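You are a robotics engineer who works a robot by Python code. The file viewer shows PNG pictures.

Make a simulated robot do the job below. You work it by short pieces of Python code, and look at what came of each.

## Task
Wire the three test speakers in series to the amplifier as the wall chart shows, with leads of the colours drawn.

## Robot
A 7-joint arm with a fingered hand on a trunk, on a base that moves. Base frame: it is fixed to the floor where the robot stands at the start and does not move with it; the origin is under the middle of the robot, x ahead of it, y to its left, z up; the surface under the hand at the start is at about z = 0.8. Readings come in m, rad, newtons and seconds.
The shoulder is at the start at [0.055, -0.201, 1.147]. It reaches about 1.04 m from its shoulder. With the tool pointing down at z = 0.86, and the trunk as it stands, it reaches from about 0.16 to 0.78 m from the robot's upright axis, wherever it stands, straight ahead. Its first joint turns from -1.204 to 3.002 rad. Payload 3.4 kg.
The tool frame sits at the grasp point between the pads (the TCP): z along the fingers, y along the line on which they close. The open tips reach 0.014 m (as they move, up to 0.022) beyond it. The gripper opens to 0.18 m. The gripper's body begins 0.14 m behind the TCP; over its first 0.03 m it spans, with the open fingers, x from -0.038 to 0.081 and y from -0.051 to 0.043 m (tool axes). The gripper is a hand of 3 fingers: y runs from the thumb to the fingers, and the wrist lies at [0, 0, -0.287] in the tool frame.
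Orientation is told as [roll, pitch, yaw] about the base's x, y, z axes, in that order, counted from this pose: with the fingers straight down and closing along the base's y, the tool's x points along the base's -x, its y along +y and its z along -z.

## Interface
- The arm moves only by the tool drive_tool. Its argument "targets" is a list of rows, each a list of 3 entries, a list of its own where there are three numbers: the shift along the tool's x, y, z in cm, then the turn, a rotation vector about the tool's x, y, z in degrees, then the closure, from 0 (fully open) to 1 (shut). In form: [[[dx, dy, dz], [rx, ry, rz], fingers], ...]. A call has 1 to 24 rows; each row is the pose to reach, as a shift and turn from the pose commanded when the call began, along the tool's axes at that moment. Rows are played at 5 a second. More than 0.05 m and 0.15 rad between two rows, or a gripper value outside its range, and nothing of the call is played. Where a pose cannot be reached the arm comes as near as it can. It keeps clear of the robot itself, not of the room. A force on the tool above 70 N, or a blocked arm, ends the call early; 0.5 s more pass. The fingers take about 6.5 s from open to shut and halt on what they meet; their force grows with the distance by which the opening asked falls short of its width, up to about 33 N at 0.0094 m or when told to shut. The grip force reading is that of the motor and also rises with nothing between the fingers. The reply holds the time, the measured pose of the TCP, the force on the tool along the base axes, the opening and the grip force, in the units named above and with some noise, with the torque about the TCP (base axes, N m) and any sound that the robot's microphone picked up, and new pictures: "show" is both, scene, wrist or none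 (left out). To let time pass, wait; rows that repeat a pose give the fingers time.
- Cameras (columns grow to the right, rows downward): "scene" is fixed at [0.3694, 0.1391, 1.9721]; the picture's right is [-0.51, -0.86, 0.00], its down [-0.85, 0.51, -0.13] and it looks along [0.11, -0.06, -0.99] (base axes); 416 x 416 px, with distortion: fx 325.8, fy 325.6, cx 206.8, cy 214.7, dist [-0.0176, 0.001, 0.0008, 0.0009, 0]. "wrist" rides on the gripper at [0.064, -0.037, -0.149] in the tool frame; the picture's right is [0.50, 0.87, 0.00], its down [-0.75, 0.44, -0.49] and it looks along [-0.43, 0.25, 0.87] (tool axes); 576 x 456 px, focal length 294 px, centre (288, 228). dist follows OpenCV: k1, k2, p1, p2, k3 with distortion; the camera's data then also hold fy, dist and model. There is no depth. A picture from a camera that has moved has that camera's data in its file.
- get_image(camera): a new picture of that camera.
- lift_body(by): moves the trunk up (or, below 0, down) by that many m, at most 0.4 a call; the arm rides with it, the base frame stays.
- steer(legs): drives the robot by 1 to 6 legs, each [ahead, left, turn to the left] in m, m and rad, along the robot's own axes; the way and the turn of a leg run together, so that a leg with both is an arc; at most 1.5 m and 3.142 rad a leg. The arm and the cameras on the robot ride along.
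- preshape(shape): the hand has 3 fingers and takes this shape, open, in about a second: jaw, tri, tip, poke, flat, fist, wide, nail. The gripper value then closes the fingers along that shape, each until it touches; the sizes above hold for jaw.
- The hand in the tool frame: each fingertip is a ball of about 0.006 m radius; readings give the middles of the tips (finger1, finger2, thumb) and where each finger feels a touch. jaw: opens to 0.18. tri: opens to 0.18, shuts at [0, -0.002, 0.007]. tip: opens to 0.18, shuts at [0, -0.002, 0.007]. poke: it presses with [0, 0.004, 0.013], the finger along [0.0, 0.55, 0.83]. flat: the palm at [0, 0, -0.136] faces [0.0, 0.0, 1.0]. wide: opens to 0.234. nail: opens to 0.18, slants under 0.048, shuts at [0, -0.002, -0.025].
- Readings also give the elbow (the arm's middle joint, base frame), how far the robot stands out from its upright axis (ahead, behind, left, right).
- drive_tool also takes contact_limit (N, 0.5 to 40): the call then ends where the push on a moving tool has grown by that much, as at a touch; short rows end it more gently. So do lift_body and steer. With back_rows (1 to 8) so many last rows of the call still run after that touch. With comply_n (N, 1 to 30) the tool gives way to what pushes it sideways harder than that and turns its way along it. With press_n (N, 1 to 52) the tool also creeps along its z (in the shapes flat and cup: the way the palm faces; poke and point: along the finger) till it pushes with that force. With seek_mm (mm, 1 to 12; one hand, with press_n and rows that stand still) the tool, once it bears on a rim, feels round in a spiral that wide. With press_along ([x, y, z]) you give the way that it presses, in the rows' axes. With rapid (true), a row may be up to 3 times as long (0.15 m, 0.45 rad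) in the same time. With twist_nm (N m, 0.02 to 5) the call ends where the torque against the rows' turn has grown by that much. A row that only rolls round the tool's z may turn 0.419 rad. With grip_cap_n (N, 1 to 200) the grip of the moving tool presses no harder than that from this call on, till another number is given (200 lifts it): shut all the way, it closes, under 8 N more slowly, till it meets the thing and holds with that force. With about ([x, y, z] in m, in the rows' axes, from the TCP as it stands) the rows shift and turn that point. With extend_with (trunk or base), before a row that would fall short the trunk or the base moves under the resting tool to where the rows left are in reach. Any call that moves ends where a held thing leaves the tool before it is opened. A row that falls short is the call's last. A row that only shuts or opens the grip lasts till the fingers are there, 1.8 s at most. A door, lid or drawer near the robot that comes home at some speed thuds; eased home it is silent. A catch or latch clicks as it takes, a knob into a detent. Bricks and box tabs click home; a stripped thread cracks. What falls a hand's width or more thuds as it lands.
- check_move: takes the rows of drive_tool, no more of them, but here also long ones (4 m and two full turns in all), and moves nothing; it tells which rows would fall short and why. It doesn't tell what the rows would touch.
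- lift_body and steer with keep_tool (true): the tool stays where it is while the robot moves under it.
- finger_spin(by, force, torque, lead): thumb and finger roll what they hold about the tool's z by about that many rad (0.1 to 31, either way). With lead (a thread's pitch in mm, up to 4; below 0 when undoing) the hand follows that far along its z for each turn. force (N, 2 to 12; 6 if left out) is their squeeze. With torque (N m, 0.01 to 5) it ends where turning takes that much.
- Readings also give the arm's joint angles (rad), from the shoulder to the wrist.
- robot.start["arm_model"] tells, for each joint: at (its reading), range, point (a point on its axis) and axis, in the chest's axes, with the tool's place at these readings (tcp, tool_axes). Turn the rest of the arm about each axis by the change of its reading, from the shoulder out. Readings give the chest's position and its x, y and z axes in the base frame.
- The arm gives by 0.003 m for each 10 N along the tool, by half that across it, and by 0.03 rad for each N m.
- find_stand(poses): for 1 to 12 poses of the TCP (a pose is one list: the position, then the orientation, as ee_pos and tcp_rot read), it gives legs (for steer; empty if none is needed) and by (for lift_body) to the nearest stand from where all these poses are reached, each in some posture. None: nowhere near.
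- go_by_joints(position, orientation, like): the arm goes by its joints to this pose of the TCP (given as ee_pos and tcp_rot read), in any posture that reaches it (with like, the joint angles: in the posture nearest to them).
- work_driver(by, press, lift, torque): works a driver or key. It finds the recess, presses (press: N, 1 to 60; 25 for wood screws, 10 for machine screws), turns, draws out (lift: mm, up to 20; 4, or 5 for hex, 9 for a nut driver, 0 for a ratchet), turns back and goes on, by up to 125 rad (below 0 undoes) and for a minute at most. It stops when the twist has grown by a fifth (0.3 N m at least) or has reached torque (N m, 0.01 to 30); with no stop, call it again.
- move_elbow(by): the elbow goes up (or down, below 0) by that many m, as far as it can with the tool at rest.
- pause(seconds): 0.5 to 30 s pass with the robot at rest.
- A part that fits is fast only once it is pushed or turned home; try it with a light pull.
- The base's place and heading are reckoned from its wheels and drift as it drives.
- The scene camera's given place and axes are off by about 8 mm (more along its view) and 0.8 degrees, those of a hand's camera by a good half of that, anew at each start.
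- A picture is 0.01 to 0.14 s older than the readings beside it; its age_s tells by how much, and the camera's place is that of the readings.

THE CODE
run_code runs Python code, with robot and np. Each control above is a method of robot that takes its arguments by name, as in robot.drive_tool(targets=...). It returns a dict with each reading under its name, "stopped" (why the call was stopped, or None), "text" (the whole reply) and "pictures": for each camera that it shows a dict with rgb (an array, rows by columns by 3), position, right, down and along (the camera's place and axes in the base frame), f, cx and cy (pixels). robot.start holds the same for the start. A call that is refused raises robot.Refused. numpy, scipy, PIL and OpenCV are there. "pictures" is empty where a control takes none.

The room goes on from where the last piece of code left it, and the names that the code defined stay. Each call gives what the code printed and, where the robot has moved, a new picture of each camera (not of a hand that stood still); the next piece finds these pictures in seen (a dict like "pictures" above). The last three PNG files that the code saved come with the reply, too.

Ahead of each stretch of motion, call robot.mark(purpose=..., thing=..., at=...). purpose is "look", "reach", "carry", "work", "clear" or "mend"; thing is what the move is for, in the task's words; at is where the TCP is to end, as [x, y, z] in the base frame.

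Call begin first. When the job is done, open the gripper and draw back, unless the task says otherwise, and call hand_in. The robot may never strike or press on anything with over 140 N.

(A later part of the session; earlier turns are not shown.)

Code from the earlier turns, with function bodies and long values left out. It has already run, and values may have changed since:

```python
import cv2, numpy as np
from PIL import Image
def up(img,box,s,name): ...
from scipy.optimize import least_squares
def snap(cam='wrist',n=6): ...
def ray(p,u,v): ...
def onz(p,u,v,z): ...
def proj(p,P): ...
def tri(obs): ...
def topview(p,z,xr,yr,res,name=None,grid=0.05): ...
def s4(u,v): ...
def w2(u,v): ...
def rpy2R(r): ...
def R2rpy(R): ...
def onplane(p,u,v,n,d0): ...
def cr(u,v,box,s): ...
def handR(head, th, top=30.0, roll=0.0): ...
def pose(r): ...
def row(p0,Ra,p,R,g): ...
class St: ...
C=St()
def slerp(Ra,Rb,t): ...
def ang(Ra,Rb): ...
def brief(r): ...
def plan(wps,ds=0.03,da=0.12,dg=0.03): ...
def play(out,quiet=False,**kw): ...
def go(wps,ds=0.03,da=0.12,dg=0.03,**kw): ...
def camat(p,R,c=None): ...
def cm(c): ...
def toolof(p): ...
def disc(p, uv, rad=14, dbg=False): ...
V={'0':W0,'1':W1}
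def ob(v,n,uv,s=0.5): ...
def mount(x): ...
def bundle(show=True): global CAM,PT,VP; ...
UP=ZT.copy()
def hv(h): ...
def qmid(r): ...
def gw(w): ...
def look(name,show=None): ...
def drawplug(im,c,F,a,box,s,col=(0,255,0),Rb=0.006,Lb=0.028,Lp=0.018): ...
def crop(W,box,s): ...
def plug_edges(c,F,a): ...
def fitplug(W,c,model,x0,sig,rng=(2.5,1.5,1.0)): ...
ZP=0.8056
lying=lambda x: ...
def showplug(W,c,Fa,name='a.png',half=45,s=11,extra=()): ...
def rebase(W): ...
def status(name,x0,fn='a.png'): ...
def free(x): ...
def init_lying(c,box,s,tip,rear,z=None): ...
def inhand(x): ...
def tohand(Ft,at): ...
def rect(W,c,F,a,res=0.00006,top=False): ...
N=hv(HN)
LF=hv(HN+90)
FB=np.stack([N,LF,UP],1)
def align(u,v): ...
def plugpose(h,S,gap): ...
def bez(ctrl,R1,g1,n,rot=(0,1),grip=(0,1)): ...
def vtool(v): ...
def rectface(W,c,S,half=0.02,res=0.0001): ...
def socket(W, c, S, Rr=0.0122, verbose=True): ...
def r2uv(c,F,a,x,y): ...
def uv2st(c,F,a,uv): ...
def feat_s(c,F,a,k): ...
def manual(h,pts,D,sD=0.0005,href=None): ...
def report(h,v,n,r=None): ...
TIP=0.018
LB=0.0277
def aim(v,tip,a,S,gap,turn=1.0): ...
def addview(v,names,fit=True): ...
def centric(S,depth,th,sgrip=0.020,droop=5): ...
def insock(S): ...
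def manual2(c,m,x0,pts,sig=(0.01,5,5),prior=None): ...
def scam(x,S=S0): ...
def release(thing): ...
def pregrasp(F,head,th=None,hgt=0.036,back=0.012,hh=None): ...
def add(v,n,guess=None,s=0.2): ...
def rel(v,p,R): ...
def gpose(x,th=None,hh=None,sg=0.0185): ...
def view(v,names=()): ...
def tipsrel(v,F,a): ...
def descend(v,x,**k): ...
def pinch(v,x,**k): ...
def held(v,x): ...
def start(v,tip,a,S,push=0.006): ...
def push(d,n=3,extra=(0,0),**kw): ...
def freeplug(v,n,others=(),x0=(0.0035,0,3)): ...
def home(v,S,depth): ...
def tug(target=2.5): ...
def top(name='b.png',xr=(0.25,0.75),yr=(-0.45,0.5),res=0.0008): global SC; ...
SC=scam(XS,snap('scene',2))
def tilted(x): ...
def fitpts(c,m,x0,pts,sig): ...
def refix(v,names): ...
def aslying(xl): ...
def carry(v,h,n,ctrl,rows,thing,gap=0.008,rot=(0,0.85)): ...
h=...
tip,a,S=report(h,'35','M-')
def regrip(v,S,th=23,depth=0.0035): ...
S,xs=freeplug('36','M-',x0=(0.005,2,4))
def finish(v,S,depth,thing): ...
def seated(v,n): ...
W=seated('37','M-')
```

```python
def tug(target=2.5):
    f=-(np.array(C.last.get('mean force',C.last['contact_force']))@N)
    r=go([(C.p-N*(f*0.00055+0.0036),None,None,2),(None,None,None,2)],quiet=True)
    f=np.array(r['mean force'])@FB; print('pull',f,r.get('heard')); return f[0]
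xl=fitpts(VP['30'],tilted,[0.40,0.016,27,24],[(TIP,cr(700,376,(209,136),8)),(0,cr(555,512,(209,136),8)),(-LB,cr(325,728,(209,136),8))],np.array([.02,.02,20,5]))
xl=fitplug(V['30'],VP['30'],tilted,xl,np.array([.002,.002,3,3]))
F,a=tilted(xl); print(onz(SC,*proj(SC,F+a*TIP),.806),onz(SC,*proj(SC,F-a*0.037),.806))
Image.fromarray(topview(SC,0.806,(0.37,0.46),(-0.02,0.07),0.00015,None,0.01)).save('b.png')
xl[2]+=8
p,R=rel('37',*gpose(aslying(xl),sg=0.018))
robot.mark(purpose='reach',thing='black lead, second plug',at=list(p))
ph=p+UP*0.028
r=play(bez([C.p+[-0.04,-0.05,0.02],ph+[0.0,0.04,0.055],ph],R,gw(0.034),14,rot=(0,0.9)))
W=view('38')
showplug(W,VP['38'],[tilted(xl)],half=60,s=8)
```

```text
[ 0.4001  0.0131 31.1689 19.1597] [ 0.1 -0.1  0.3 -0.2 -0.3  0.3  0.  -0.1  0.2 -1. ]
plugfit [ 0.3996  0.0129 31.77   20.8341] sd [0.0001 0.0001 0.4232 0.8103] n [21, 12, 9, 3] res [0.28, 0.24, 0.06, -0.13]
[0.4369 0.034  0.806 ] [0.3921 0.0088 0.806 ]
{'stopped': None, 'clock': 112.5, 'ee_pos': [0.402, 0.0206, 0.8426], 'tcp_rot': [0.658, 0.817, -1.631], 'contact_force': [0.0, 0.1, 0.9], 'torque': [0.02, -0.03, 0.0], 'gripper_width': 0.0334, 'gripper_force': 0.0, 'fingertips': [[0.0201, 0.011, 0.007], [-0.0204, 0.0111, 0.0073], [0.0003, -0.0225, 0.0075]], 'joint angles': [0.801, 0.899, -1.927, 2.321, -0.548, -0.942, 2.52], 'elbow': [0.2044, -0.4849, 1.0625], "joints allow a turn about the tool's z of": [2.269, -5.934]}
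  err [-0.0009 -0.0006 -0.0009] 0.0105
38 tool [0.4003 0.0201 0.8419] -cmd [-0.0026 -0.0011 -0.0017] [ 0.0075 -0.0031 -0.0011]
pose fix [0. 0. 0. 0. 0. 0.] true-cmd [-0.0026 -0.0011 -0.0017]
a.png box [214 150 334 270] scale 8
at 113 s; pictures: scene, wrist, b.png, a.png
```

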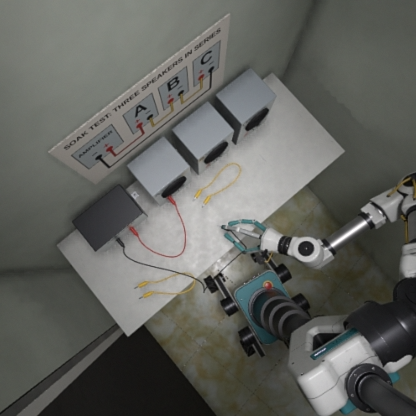

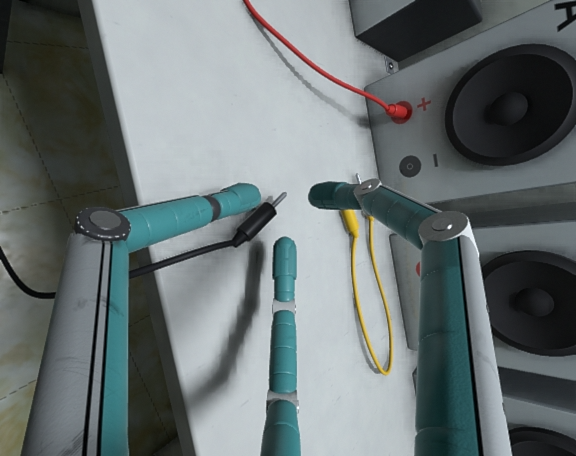

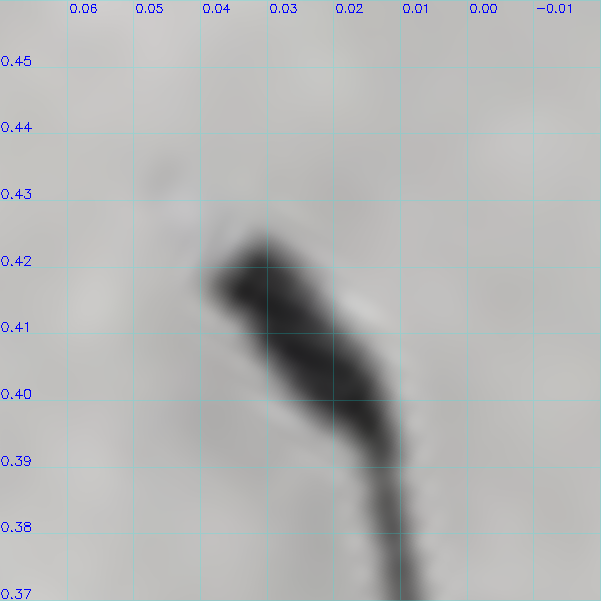

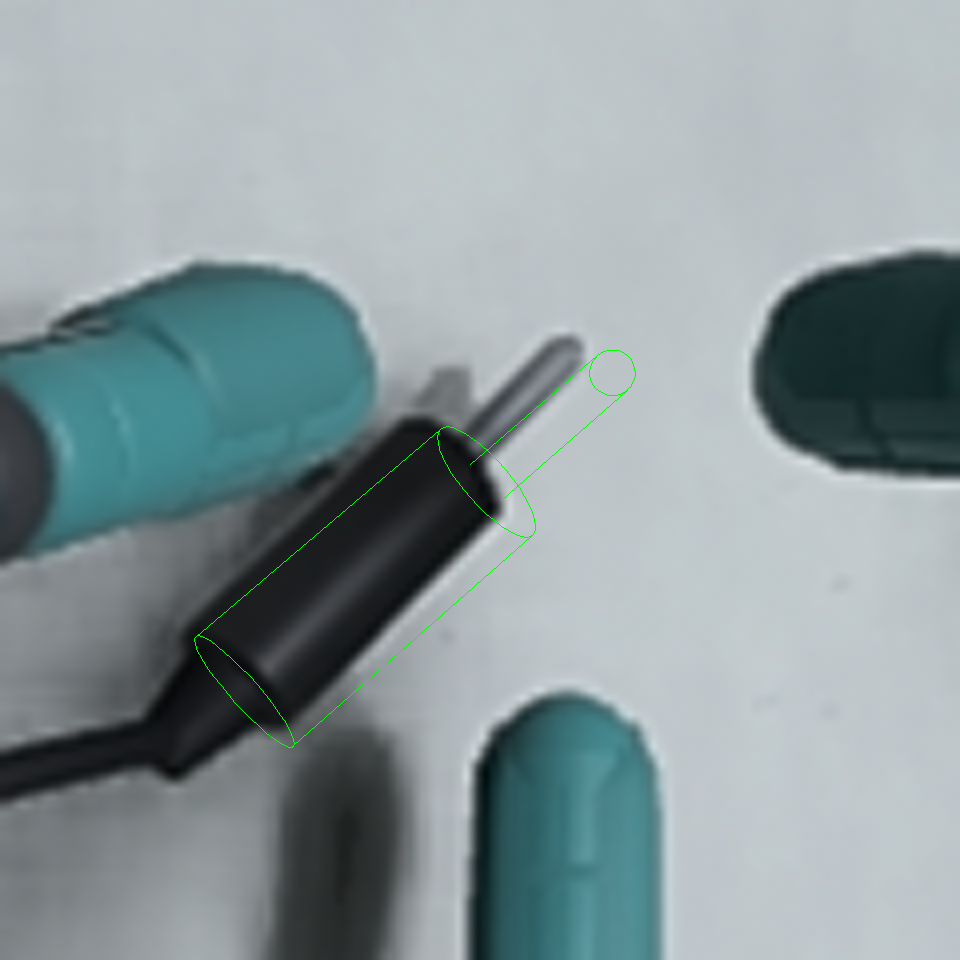

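```python
refix('38',['A-']); c=VP['38']; b=(214,150); RB=0.0057
xl=fitpts(c,tilted,[*xl[:2],42,15],[(TIP,cr(577,340,b,8)),(0,cr(450,468,b,8)),(-LB,cr(235,685,b,8))],np.array([.02,.02,20,10]))
xl=fitplug(W,c,tilted,xl,np.array([.002,.002,3,3]))
showplug(W,c,[tilted(xl)],'b.png',half=60,s=8)
p,R=rel('38',*gpose(aslying(xl),sg=0.019))
r=go([(p+UP*0.014,R,gw(0.03),2),(p+UP*0.005,R,gw(0.026),2),(p+UP*0.0015,R,gw(0.018),2),(p,R,gw(0.011),2),(None,None,None,3)],grip_cap_n=6)
W=view('39')
showplug(W,VP['39'],[tilted([*xl[:3],8])],half=60,s=8); tipsrel('39',*tilted([*xl[:3],8]))
```

```text
socket R 0.0121 n 90 med 0.05 mm
fix [-0.0001  0.0003 -0.0001 -0.      0.0001  0.0005]
[ 0.3984  0.0138 40.929  12.2759] [ 0.  -0.   0.  -0.  -0.   0.  -0.1  0.  -0.1 -0.3]
plugfit [ 0.3979  0.0139 40.75   13.4366] sd [0.0002 0.0001 0.3362 0.6412] n [26, 12, 9, 3] res [-0.14, 0.29, 0.01, -0.02]
b.png box [210 148 330 268] scale 8
{'stopped': None, 'clock': 115.2, 'ee_pos': [0.404, 0.0166, 0.8148], 'tcp_rot': [0.65, 0.809, -1.622], 'contact_force': [-0.9, -0.4, -0.4], 'mean force': [0.06, -0.21, 0.7], 'torque': [-0.02, 0.01, 0.0], 'gripper_width': 0.0132, 'gripper_force': 4.1, 'fingertips': [[0.0082, 0.0034, 0.0056], [-0.0097, 0.0073, 0.0074], [0.0001, -0.0117, 0.0073]], 'touch': [[0.0045, 0.0028, 0.0098], [-0.0074, 0.003, 0.0066], [-0.0027, -0.0082, 0.0089]], 'joint angles': [0.785, 0.899, -1.927, 2.25, -0.585, -0.88, 2.557], 'elbow': [0.2019, -0.4846, 1.057], "joints allow a turn about the tool's z of": [2.443, -5.934]}
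  err [-0.0016 -0.0023 -0.0018] 0.0048
39 tool [0.4047 0.018  0.8145] -cmd [-0.0008 -0.0009 -0.0021] [ 0.0048  0.0003 -0.0024]
pose fix [0. 0. 0. 0. 0. 0.] true-cmd [-0.0008 -0.0009 -0.0021]
a.png box [232 138 352 258] scale 8
tips rel plug [[-8.6, -0.2, 10.7], [-16.2, -12.5, -0.6], [-16.9, 8.8, -1.3]]
at 115 s; pictures: scene, wrist, b.png, a.png
```

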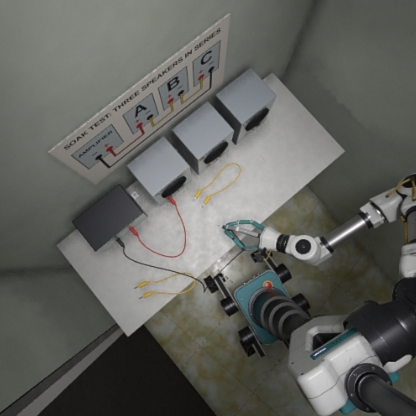

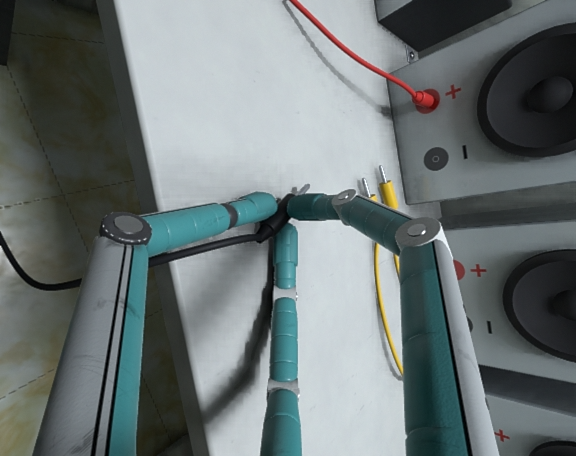

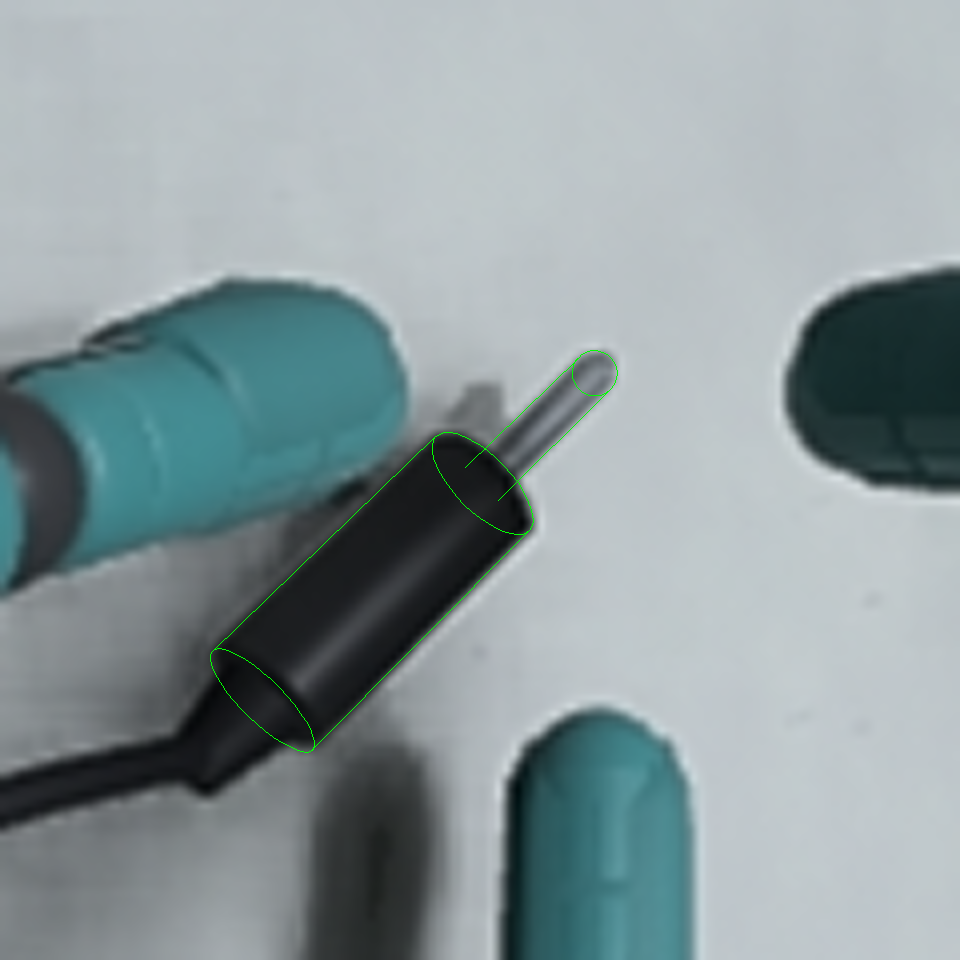

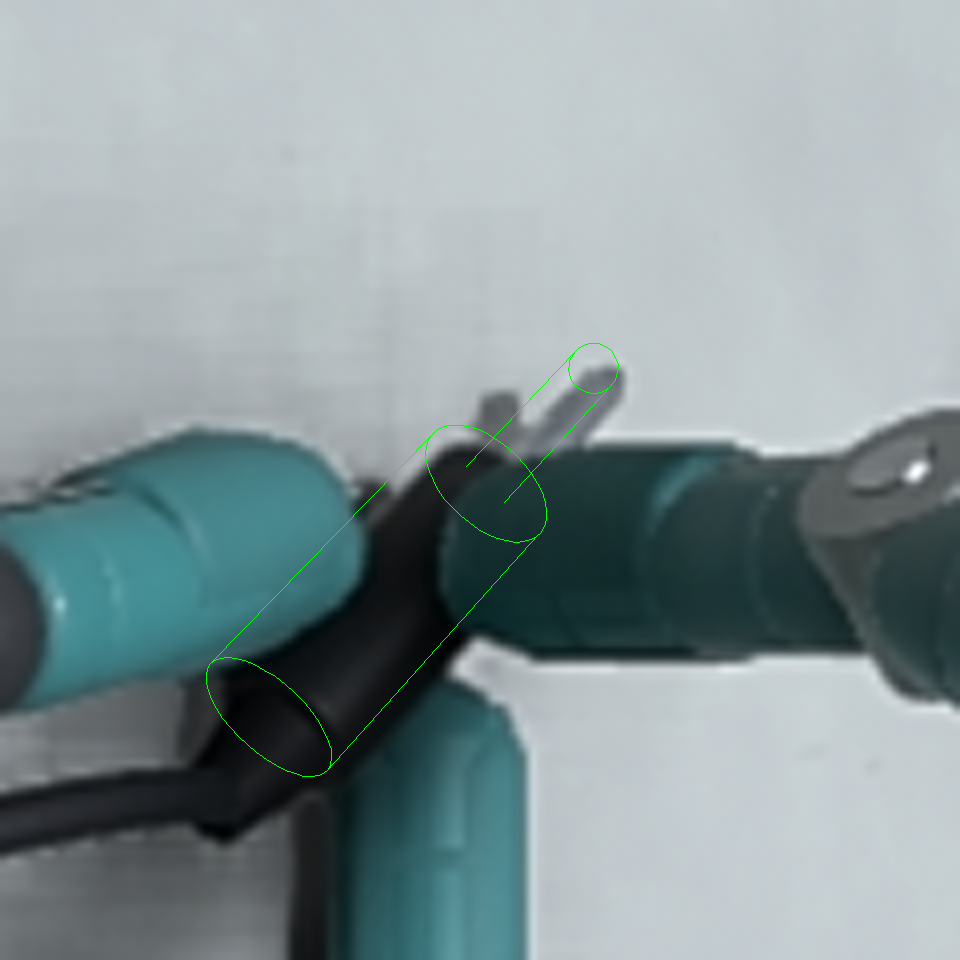

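```python
refix('39',['A-']); c=VP['39']; b=(232,138)
xq=fitpts(c,tilted,[*xl[:3],6],[(TIP,cr(620,370,b,8)),(-LB,cr(285,740,b,8))],np.array([.003,.003,3,8]))
F,a=tilted(xq); p_,R_=vtool('39'); h=tohand(R_.T@(F-p_),R_.T@a); D=np.linalg.norm(F-a*0.017-c['position']); print(h,D); tipsrel('39',F,a)
PT['B-']=PT['B+']-LF*0.06; PT['C+']=PT['B+']-LF*0.18; PT['C-']=PT['B+']-LF*0.24
p1,R1=rel('39',*plugpose(h,PT['C-'],0.012))
ps=C.p.copy(); lift=plan([(ps+UP*0.003,None,None,1),(ps+UP*0.008,None,None,1)])
C.p=lift[-1][0]; out=lift+bez([C.p+[0.04,-0.03,0.04],p1-N*0.1+LF*0.04+UP*0.01,p1],R1,None,22,rot=(0,0.85)); C.p=ps
t=robot.check_move(targets=[row(C.p,C.R,*o) for o in out])['text']; assert t.startswith('every'),t
robot.mark(purpose='carry',thing='black lead, second plug to speaker C -',at=list(p1))
r=play(out[:18]); rest=out[18:]
W=view('40'); print([(n,proj(VP['40'],PT[n])) for n in ('B+','B-','C+','C-')]); top()
```

```text
socket R 0.0121 n 90 med 0.06 mm
fix [ 0.0002 -0.0007  0.      0.0001 -0.     -0.001 ]
[ 0.3996  0.0115 40.8871  7.7245] [-0.   0.  -0.1 -0.1  0.6 -0.8  0.   0.2]
[ 0.0063  0.0008  0.0194 40.9597 -0.2967] 0.17599071861962973
tips rel plug [[-8.8, 2.0, 10.9], [-16.4, -10.3, -0.5], [-17.0, 11.0, -1.2]]
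{'stopped': None, 'clock': 119.4, 'ee_pos': [0.5594, -0.2377, 0.8519], 'tcp_rot': [0.531, 0.724, -2.184], 'contact_force': [0.6, -0.2, -0.3], 'torque': [-0.01, 0.03, 0.01], 'gripper_width': 0.0112, 'gripper_force': 1.7, 'fingertips': [[0.0077, 0.0043, 0.0061], [-0.0097, 0.0073, 0.0074], [0.0001, -0.0117, 0.0073]], 'touch': [[0.003, 0.0023, 0.0093], [-0.007, 0.0031, 0.0069], [-0.0019, -0.0081, 0.0072]], 'joint angles': [0.969, 1.26, -1.742, 2.199, -0.124, -0.768, 2.592], 'elbow': [0.1467, -0.5575, 1.1694], "joints allow a turn about the tool's z of": [2.269, -5.934]}
  err [-0.0001 -0.0043 -0.0026] 0.0032
40 tool [ 0.558  -0.2381  0.8515] -cmd [-0.0015 -0.0047 -0.003 ] [ 0.0013  0.001  -0.0006]
pose fix [0. 0. 0. 0. 0. 0.] true-cmd [-0.0015 -0.0047 -0.003 ]
[('B+', array([ 228.9623, -169.5958])), ('B-', array([280.467 , -43.8053])), ('C+', array([352.177 , 131.3329])), ('C-', array([378.1395, 194.7412]))]
at 120 s; pictures: scene, wrist, b.png
```

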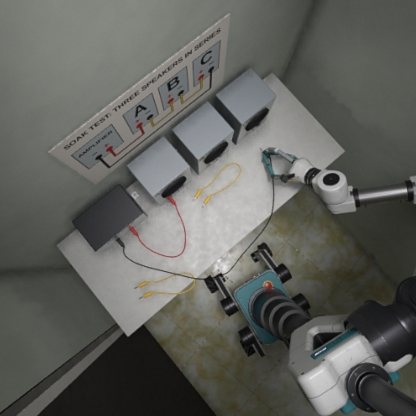

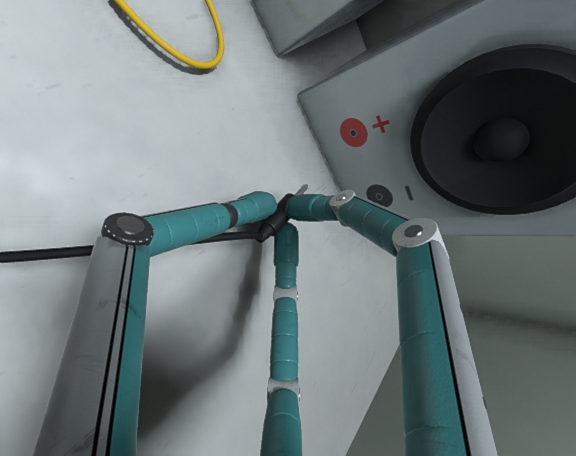

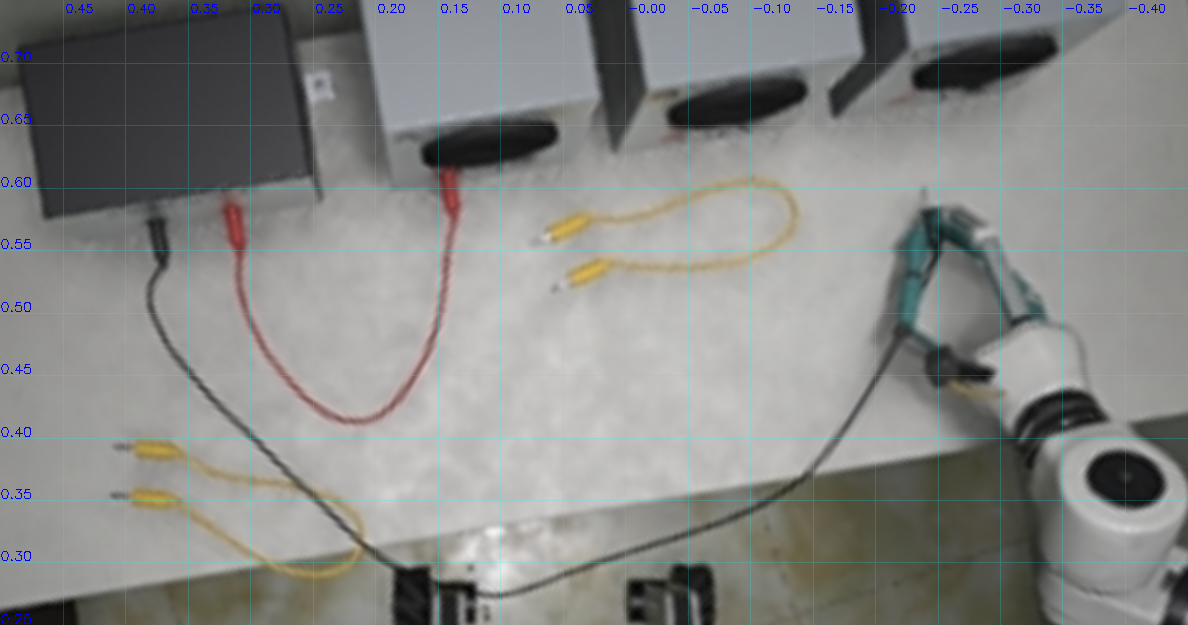

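```python
for n in ('C+','C-'): add('40',n)
Image.fromarray(np.vstack([rect(V[v],CAM,*inhand(h)) for v in ('39','40')])).save('a.png')
```

```text
socket R 0.0120 n 90 med 0.04 mm
40 C+ [353.0321 132.5032] [ 0.6644 -0.2143  0.8392]
socket R 0.0121 n 71 med 0.05 mm
40 C- [378.8762 195.9283] [ 0.6746 -0.2737  0.8391]
angle to sight 55.8
angle to sight 55.8
at 120 s; pictures: a.png
```

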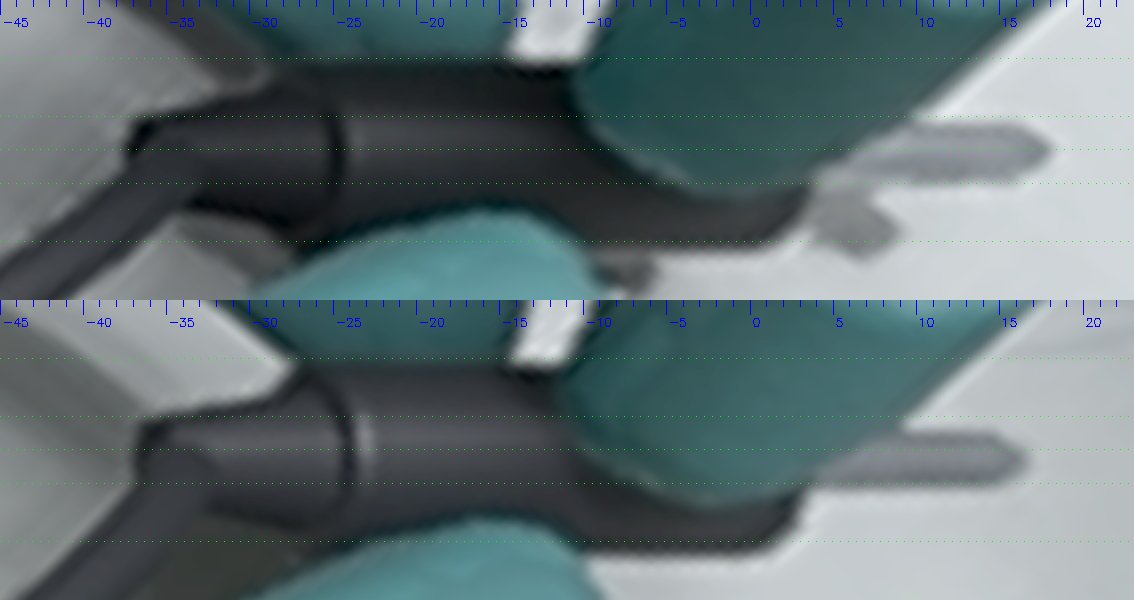

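```python
PT['C+']=np.array([0.6642,-0.2140,0.8391]); PT['C-']=np.array([0.6744,-0.2734,0.8390])
refix('40',[])
h=manual(h,[('c',550,164),('c',720,162),('c',950,160),('c',330,166),('crease',350,163),('tip',1030,159)],D)
p1,R1=rel('40',*plugpose(h,PT['C-'],0.007))
r=play(bez([p1-N*0.035,p1],R1,None,7)[:0]+[(p,R,gw(0.007)) for p,R,g in bez([p1-N*0.035,p1],R1,None,7)],grip_cap_n=4.5)
W=view('41',['C-','C+'])
bundle(False); print({k:v for k,v in PT.items() if k[-1] in '+-'})
report(h,'41','C-')
Image.fromarray(rect(W,CAM,*inhand(h))).save('a.png')
```

```text
fix [-0.0002  0.0003 -0.0001 -0.0001  0.0001  0.0001]
h [ 0.0058  0.0005  0.0204 37.9915  1.7535] res [ 0.  -0.1  0.  -0.   0.  -0.   0.  -0.5  0.3]
{'stopped': None, 'clock': 122.1, 'ee_pos': [0.6308, -0.2786, 0.8475], 'tcp_rot': [0.573, 0.754, -2.188], 'contact_force': [-0.4, 1.2, -1.0], 'torque': [-0.04, -0.01, 0.02], 'gripper_width': 0.01, 'gripper_force': 3.5, 'fingertips': [[0.0077, 0.0043, 0.0061], [-0.0092, 0.0069, 0.0065], [0.0001, -0.0117, 0.0073]], 'touch': [[0.0024, 0.0018, 0.0097], [-0.0064, 0.0035, 0.0068], [-0.0017, -0.0078, 0.0065]], 'joint angles': [1.016, 1.211, -1.71, 1.986, -0.094, -0.621, 2.611], 'elbow': [0.1636, -0.55, 1.1649], "joints allow a turn about the tool's z of": [2.618, -6.109]}
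  err [-0.0014 -0.002  -0.0026] 0.0043
41 tool [ 0.6315 -0.2781  0.8478] -cmd [-0.0007 -0.0014 -0.0023] [ 0.0049 -0.0045 -0.0007]
socket R 0.0119 n 60 med 0.08 mm
C- [ 0.  -0.4  0. ]
socket R 0.0120 n 90 med 0.04 mm
C+ [-0.  -0.9  0. ]
pose fix [-0.0009  0.0007  0.0007 -0.     -0.0002  0.0002] true-cmd [-0.0016 -0.0007 -0.0016]
mount [ 0.0059  0.0001 -0.0009 -0.0005 -0.0024 -0.0042 -0.0004] sd [0.0008 0.0005 0.0009 0.0021 0.0017 0.0017 0.0017] rms 0.21
{'A+': array([0.6034, 0.1412, 0.8397]), 'A-': array([0.6138, 0.0822, 0.8394]), 'B+': array([ 0.6337, -0.0358,  0.8396]), 'C+': array([ 0.666 , -0.2143,  0.8382]), 'C-': array([ 0.6758, -0.2739,  0.8385]), 'M+': array([0.5752, 0.3086, 0.8401]), 'M-': array([0.565 , 0.3676, 0.8402])}
socket R 0.0121 n 61 med 0.06 mm
tip-socket (in,left,up) mm [-6.6  3.6  1.9] axis yaw,pitch [-0.   0.3]
fingers rel plug [[-9.4, 0.0, 11.2], [-17.0, -10.6, 0.2], [-17.7, 10.1, -0.8]]
angle to sight 52.4
at 122 s; pictures: scene, wrist, a.png
```

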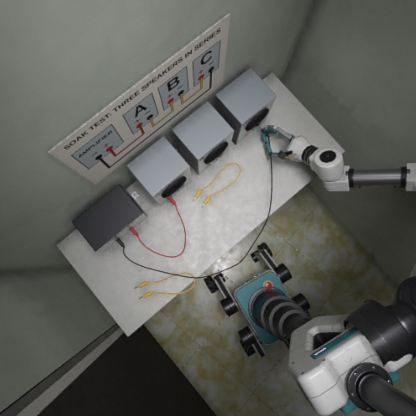

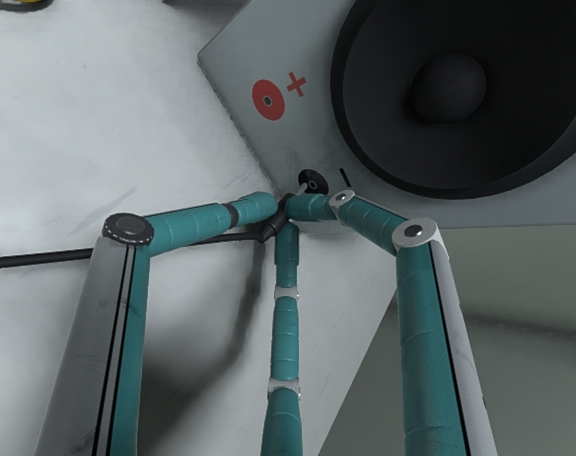

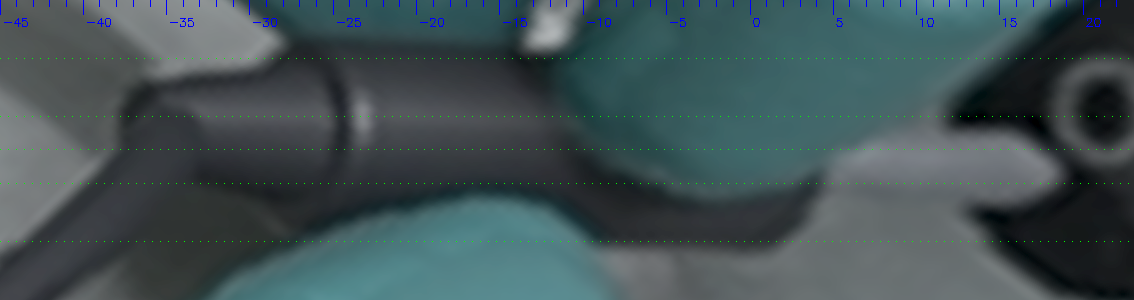

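```python
h=manual(h,[('c',300,136),('c',580,149),('c',750,158),('c',990,168),('crease',345,137),('tip',1064,173)],D)
tip,a,S=report(h,'41','C-')
p1,R1=aim('41',tip,a,S,0.0018)
robot.mark(purpose='work',thing='black plug into speaker C -',at=list(p1+N*0.02))
r=go([(p1,R1,None,3)])
W=view('42',['C-','C+']); report(h,'42','C-')
Image.fromarray(np.vstack([rect(V[v],CAM,*inhand(h)) for v in ('41','42')])).save('a.png')
```

```text
h [ 0.0063 -0.0004  0.0199 36.9805 -0.7271] res [-0.1 -0.1  0.2 -0.1 -0.   0.  -0.  -0.2 -0.4]
socket R 0.0121 n 61 med 0.06 mm
tip-socket (in,left,up) mm [-6.7  5.2  2.3] axis yaw,pitch [ 2.5 -0.7]
fingers rel plug [[-9.5, -0.0, 10.3], [-17.3, -10.7, -0.5], [-17.2, 10.0, -2.2]]
{'stopped': None, 'clock': 123.1, 'ee_pos': [0.6353, -0.2802, 0.8449], 'tcp_rot': [0.581, 0.768, -2.222], 'contact_force': [0.2, 0.1, 0.3], 'torque': [-0.03, -0.04, -0.01], 'gripper_width': 0.01, 'gripper_force': 3.7, 'fingertips': [[0.0077, 0.0043, 0.0061], [-0.0092, 0.0069, 0.0065], [0.0001, -0.0117, 0.0073]], 'touch': [[0.0032, 0.0018, 0.0093], [-0.0076, 0.0026, 0.0068], [-0.0016, -0.0076, 0.0075]], 'joint angles': [0.993, 1.192, -1.693, 1.972, -0.12, -0.658, 2.651], 'elbow': [0.1694, -0.547, 1.1591], "joints allow a turn about the tool's z of": [2.618, -6.109]}
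  err [-0.0022 -0.0008 -0.0025] 0.0092
42 tool [ 0.6355 -0.2809  0.8432] -cmd [-0.002  -0.0016 -0.0042] [ 0.0067 -0.0039  0.0023]
socket R 0.0121 n 69 med 0.06 mm
C- [ 0.  -0.5 -2.9]
socket R 0.0122 n 90 med 0.05 mm
C+ [-0.  -0.1 -2.9]
pose fix [ 0.0011  0.0002  0.0018  0.0002 -0.0004 -0.0002] true-cmd [-0.0009 -0.0014 -0.0024]
socket R 0.0121 n 69 med 0.06 mm
tip-socket (in,left,up) mm [-2.1  0.1 -0.4] axis yaw,pitch [ 0.2 -0. ]
fingers rel plug [[-9.5, -0.0, 10.3], [-17.3, -10.7, -0.5], [-17.2, 10.0, -2.2]]
angle to sight 52.4
angle to sight 52.4
at 123 s; pictures: scene, wrist, a.png
```

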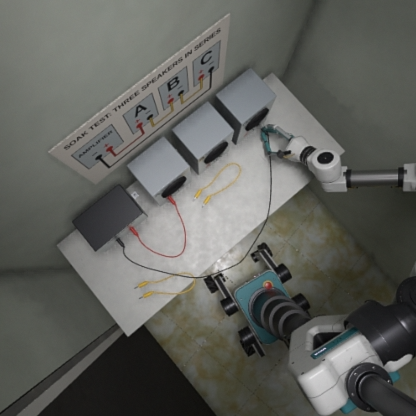

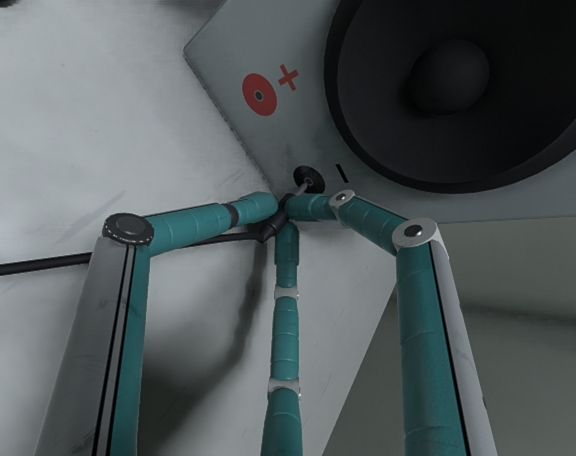

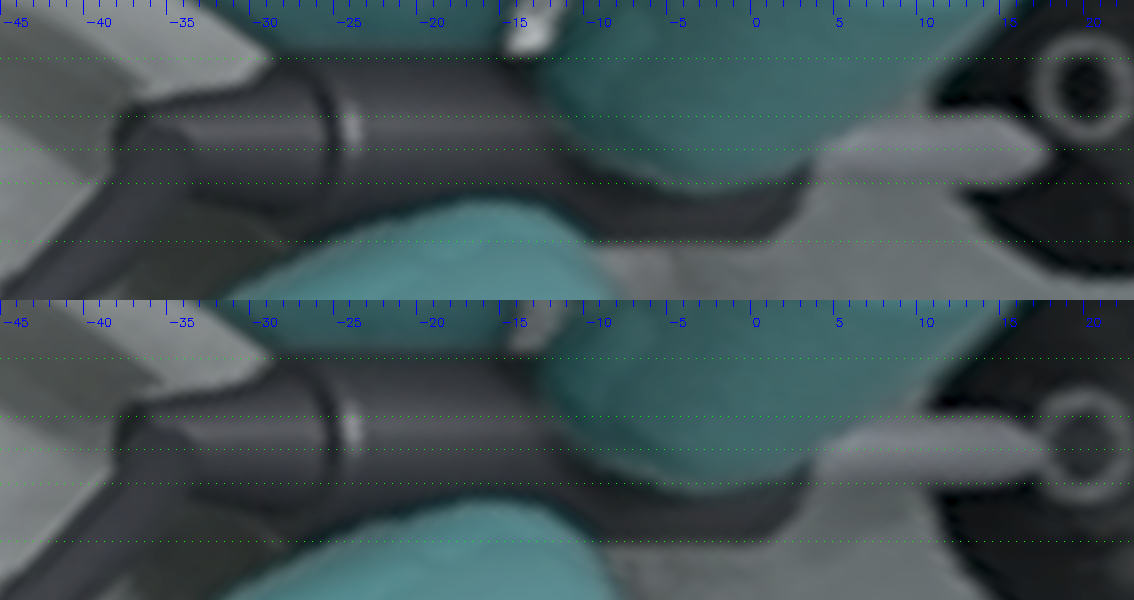

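```python
tip,a,S=report(h,'42','C-'); w=S-VP['42']['position']; S=S-w/np.linalg.norm(w)*0.001
r=start('42',tip,a,S,0.007)
W=view('43',['C-','C+']); tip,a,S=report(h,'43','C-')
Image.fromarray(np.vstack([rect(W,CAM,*inhand(h)),rect(W,VP['43'],*insock(S)([0.0035,0,0]))])).save('a.png')
```

```text
socket R 0.0121 n 69 med 0.06 mm
tip-socket (in,left,up) mm [-2.1  0.1 -0.4] axis yaw,pitch [ 0.2 -0. ]
fingers rel plug [[-9.5, -0.0, 10.3], [-17.3, -10.7, -0.5], [-17.2, 10.0, -2.2]]
corr [0.4 0.2 1. ]
stopped in row 9: the held thing left the tool; the commanded pose is now the measured one force [ 0.1849  0.1916 -0.47  ] grip 0.1 0.0073 None [0.1739, -0.5434, 1.1589]
43 tool [ 0.6442 -0.2798  0.8462] -cmd [-0.     -0.0003  0.0007] [-0.0006  0.      0.0001]
socket R 0.0121 n 54 med 0.07 mm
C- [-0.  0. -1.]
socket R 0.0122 n 90 med 0.04 mm
C+ [ 0.   0.5 -1.1]
pose fix [ 0.0008 -0.0003  0.0002  0.0001 -0.0001 -0.0002] true-cmd [ 0.0008 -0.0006  0.0009]
socket R 0.0120 n 54 med 0.09 mm
tip-socket (in,left,up) mm [ 6.3 -0.7  1. ] axis yaw,pitch [0.1 0. ]
fingers rel plug [[-8.6, -0.8, 10.7], [-17.1, -8.4, -1.2], [-17.2, 8.3, -1.5]]
angle to sight 52.4
angle to sight 53.2
at 125 s; pictures: scene, wrist, a.png
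```

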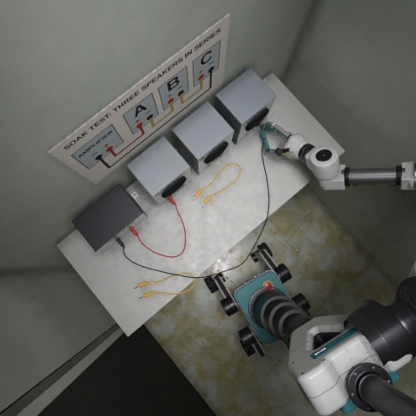

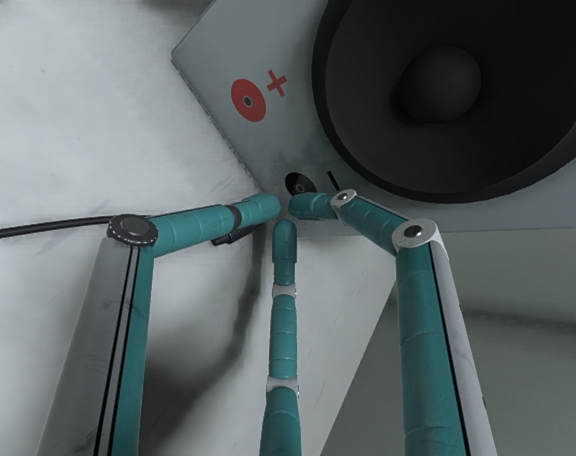

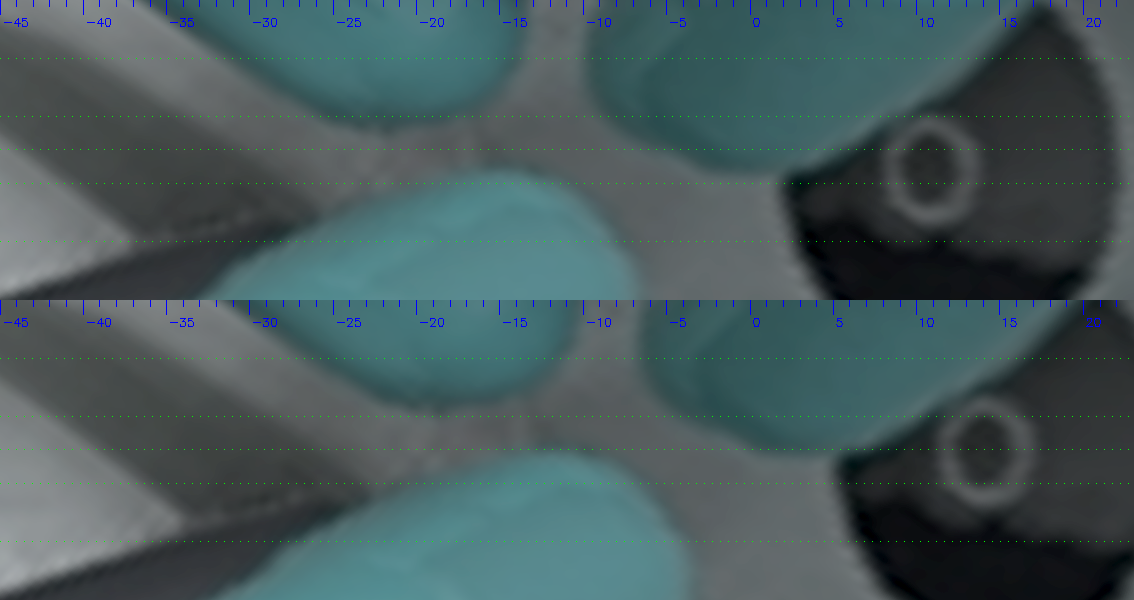

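```python
W=view('44',['C-','C+'])
up(W['rgb'],(150,160,330,280),6,'a.png'); top('b.png',(0.5,0.72),(-0.38,-0.18),0.0003)
```

```text
44 tool [ 0.6441 -0.2798  0.8463] -cmd [-0.0001 -0.0003  0.0008] [-0.0006  0.     -0.    ]
socket R 0.0120 n 55 med 0.09 mm
C- [-0.   0.2 -1. ]
socket R 0.0122 n 90 med 0.07 mm
C+ [-0.   0.5 -1. ]
pose fix [ 0.0007 -0.0004  0.0003  0.0002 -0.0001 -0.0003] true-cmd [ 0.0006 -0.0007  0.0011]
at 125 s; pictures: a.png, b.png
```

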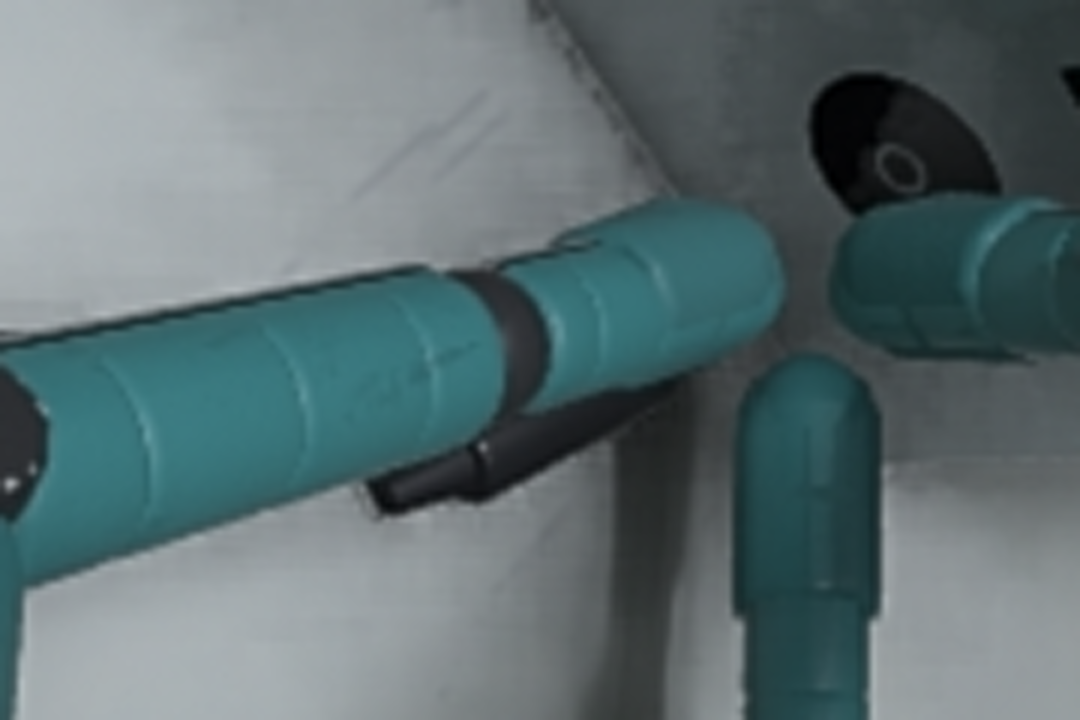

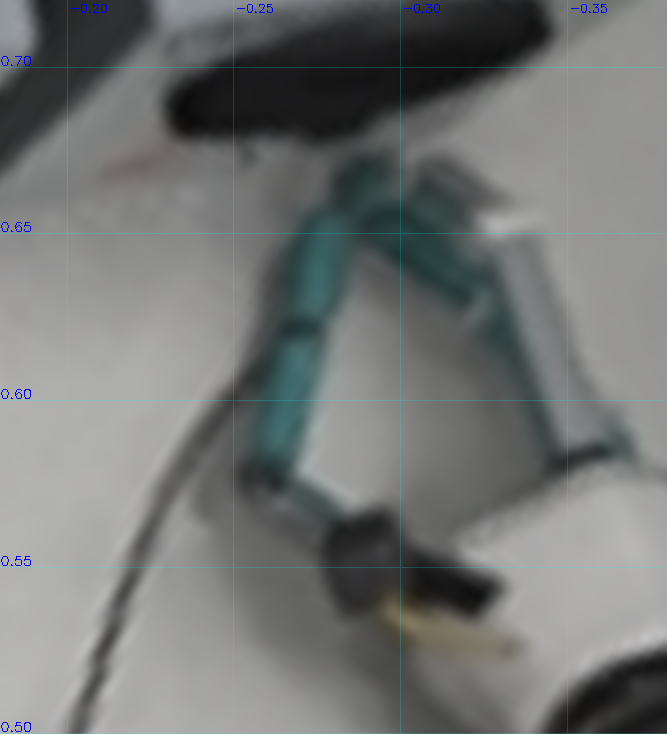

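```python
c=VP['44']; b=(150,160)
def fitm(c,m,x0,U,sig):
    x0=np.array(x0,float)
    def f(x):
        F,a=m(x); r=[]
        for k,uv in U:
            s,t=uv2st(c,F,a,uv); r.append(t if k=='c' else abs(t)-RB if k=='e' else s-feat_s(c,F,a,k))
        return np.concatenate([np.array(r)/0.0003,(x-x0)/np.array(sig)])
    so=least_squares(f,x0,x_scale=sig); print('fit',so.x,'res',so.fun.round(1)); return so.x
q=onz(c,*cr(478,462,b,6),ZP)
xl=fitm(c,tilted,[q[0],q[1],0,15],[(k,cr(u,v,b,6)) for k,u,v in [('c',378,496),('e',495,497),('e',590,443),('e',670,393),('crease',480,462),('boot',385,494)]],[.01,.01,20,15])
F,a=tilted(xl); print(F,(F+a*TIP-PT['C-'])@FB)
showplug(W,c,[tilted(xl)],half=60,s=8)
# cone: front rim
c=VP['40']; S=(PT['C+']+PT['C-'])/2
im=crop(V['40'],(330,20,576,240),4)
t=np.linspace(0,2*np.pi,80)[:,None]
for d,rad,col in ((0,0.05,(0,255,0)),(0.012,0.05,(255,255,0))):
    P=S+UP*0.075-N*d+rad*(np.cos(t)*LF+np.sin(t)*UP); cv2.polylines(im,[np.round((proj(c,P)-(330,20)+.5)*4).astype(np.int32)],False,col,1)
Image.fromarray((255*(im/255.)**.6).astype(np.uint8)).save('b.png')
```

```text
fit [ 0.6295 -0.28   -4.2242 13.017 ] res [ 0.8  0.8  0.8 -0.7  0.6 -0.6 -0.1  0.2 -0.2 -0.1]
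[ 0.6564 -0.282   0.8117] [-0.0034 -0.009  -0.0228]
a.png box [201 156 321 276] scale 8
at 125 s; pictures: a.png, b.png
```

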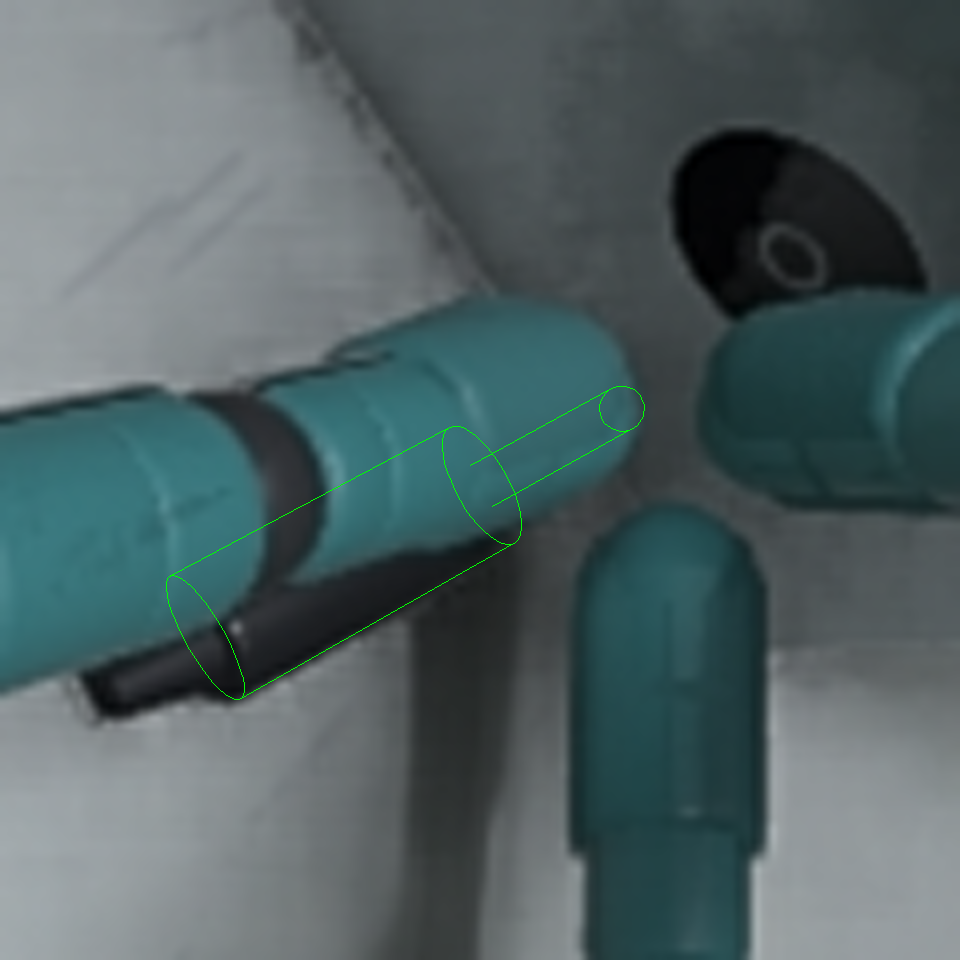

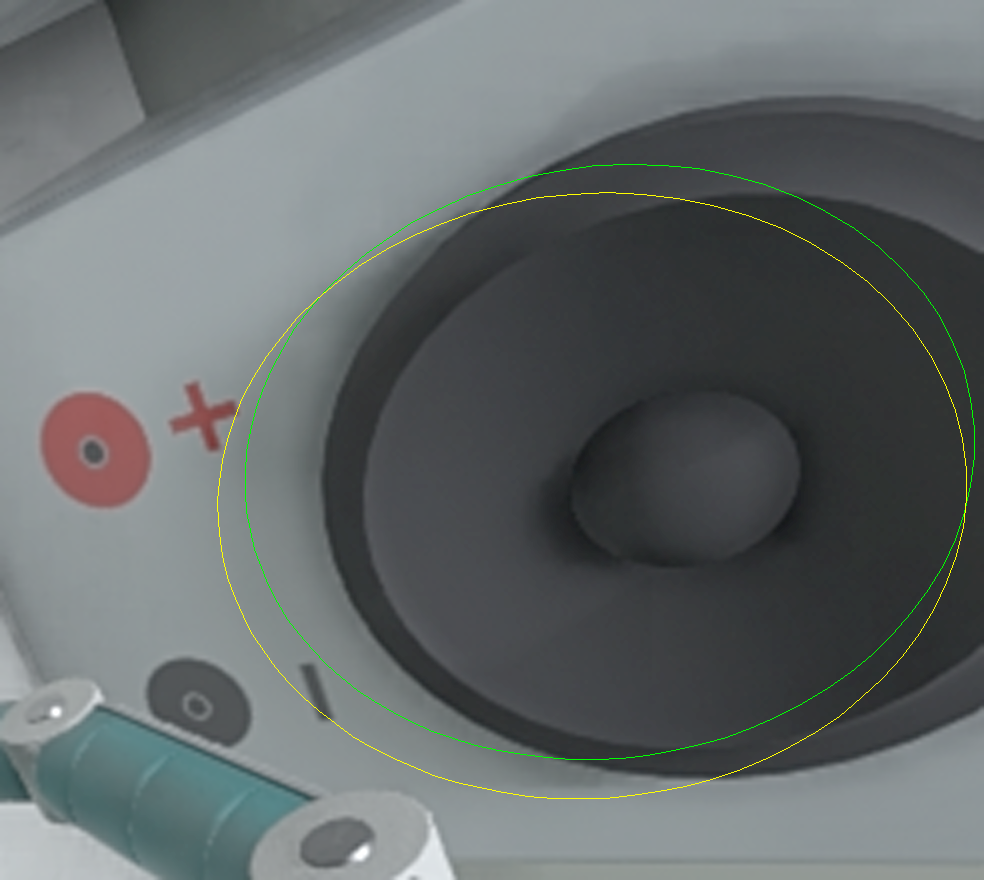

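```python
p,R=rel('44',*gpose(aslying(xl),sg=0.019))
robot.mark(purpose='mend',thing='black lead, second plug',at=list(p))
r=go([(p+UP*0.016-N*0.001,R,gw(0.032),5)],grip_cap_n=6)
W=view('45',['C-','C+'])
showplug(W,VP['45'],[tilted(xl)],half=60,s=8)
```

```text
{'stopped': None, 'clock': 126.9, 'ee_pos': [0.6361, -0.2812, 0.8315], 'tcp_rot': [0.66, 0.814, -2.399], 'contact_force': [0.8, 0.3, -1.4], 'torque': [-0.01, 0.02, 0.03], 'gripper_width': 0.0322, 'gripper_force': 0.0, 'fingertips': [[0.0188, 0.0121, 0.0081], [-0.0198, 0.0115, 0.0073], [0.0004, -0.0232, 0.0074]], 'joint angles': [0.824, 1.07, -1.578, 1.958, -0.251, -0.972, 2.813], 'elbow': [0.1805, -0.5228, 1.1112], "joints allow a turn about the tool's z of": [2.094, -6.283]}
  err [ 0.0017 -0.0012  0.0017] 0.0033
45 tool [ 0.6352 -0.2813  0.8297] -cmd [ 0.0008 -0.0014 -0.0001] [-0.0006 -0.0031 -0.0006]
socket R 0.0122 n 81 med 0.08 mm
C- [ 0.  -1.3 -2.3]
socket R 0.0123 n 90 med 0.05 mm
C+ [ 0.  -0.6 -2.3]
pose fix [ 0.0013  0.0005  0.0011  0.0002 -0.0002 -0.0001] true-cmd [ 0.002  -0.0009  0.001 ]
a.png box [217 143 337 263] scale 8
at 127 s; pictures: scene, wrist, a.png
```

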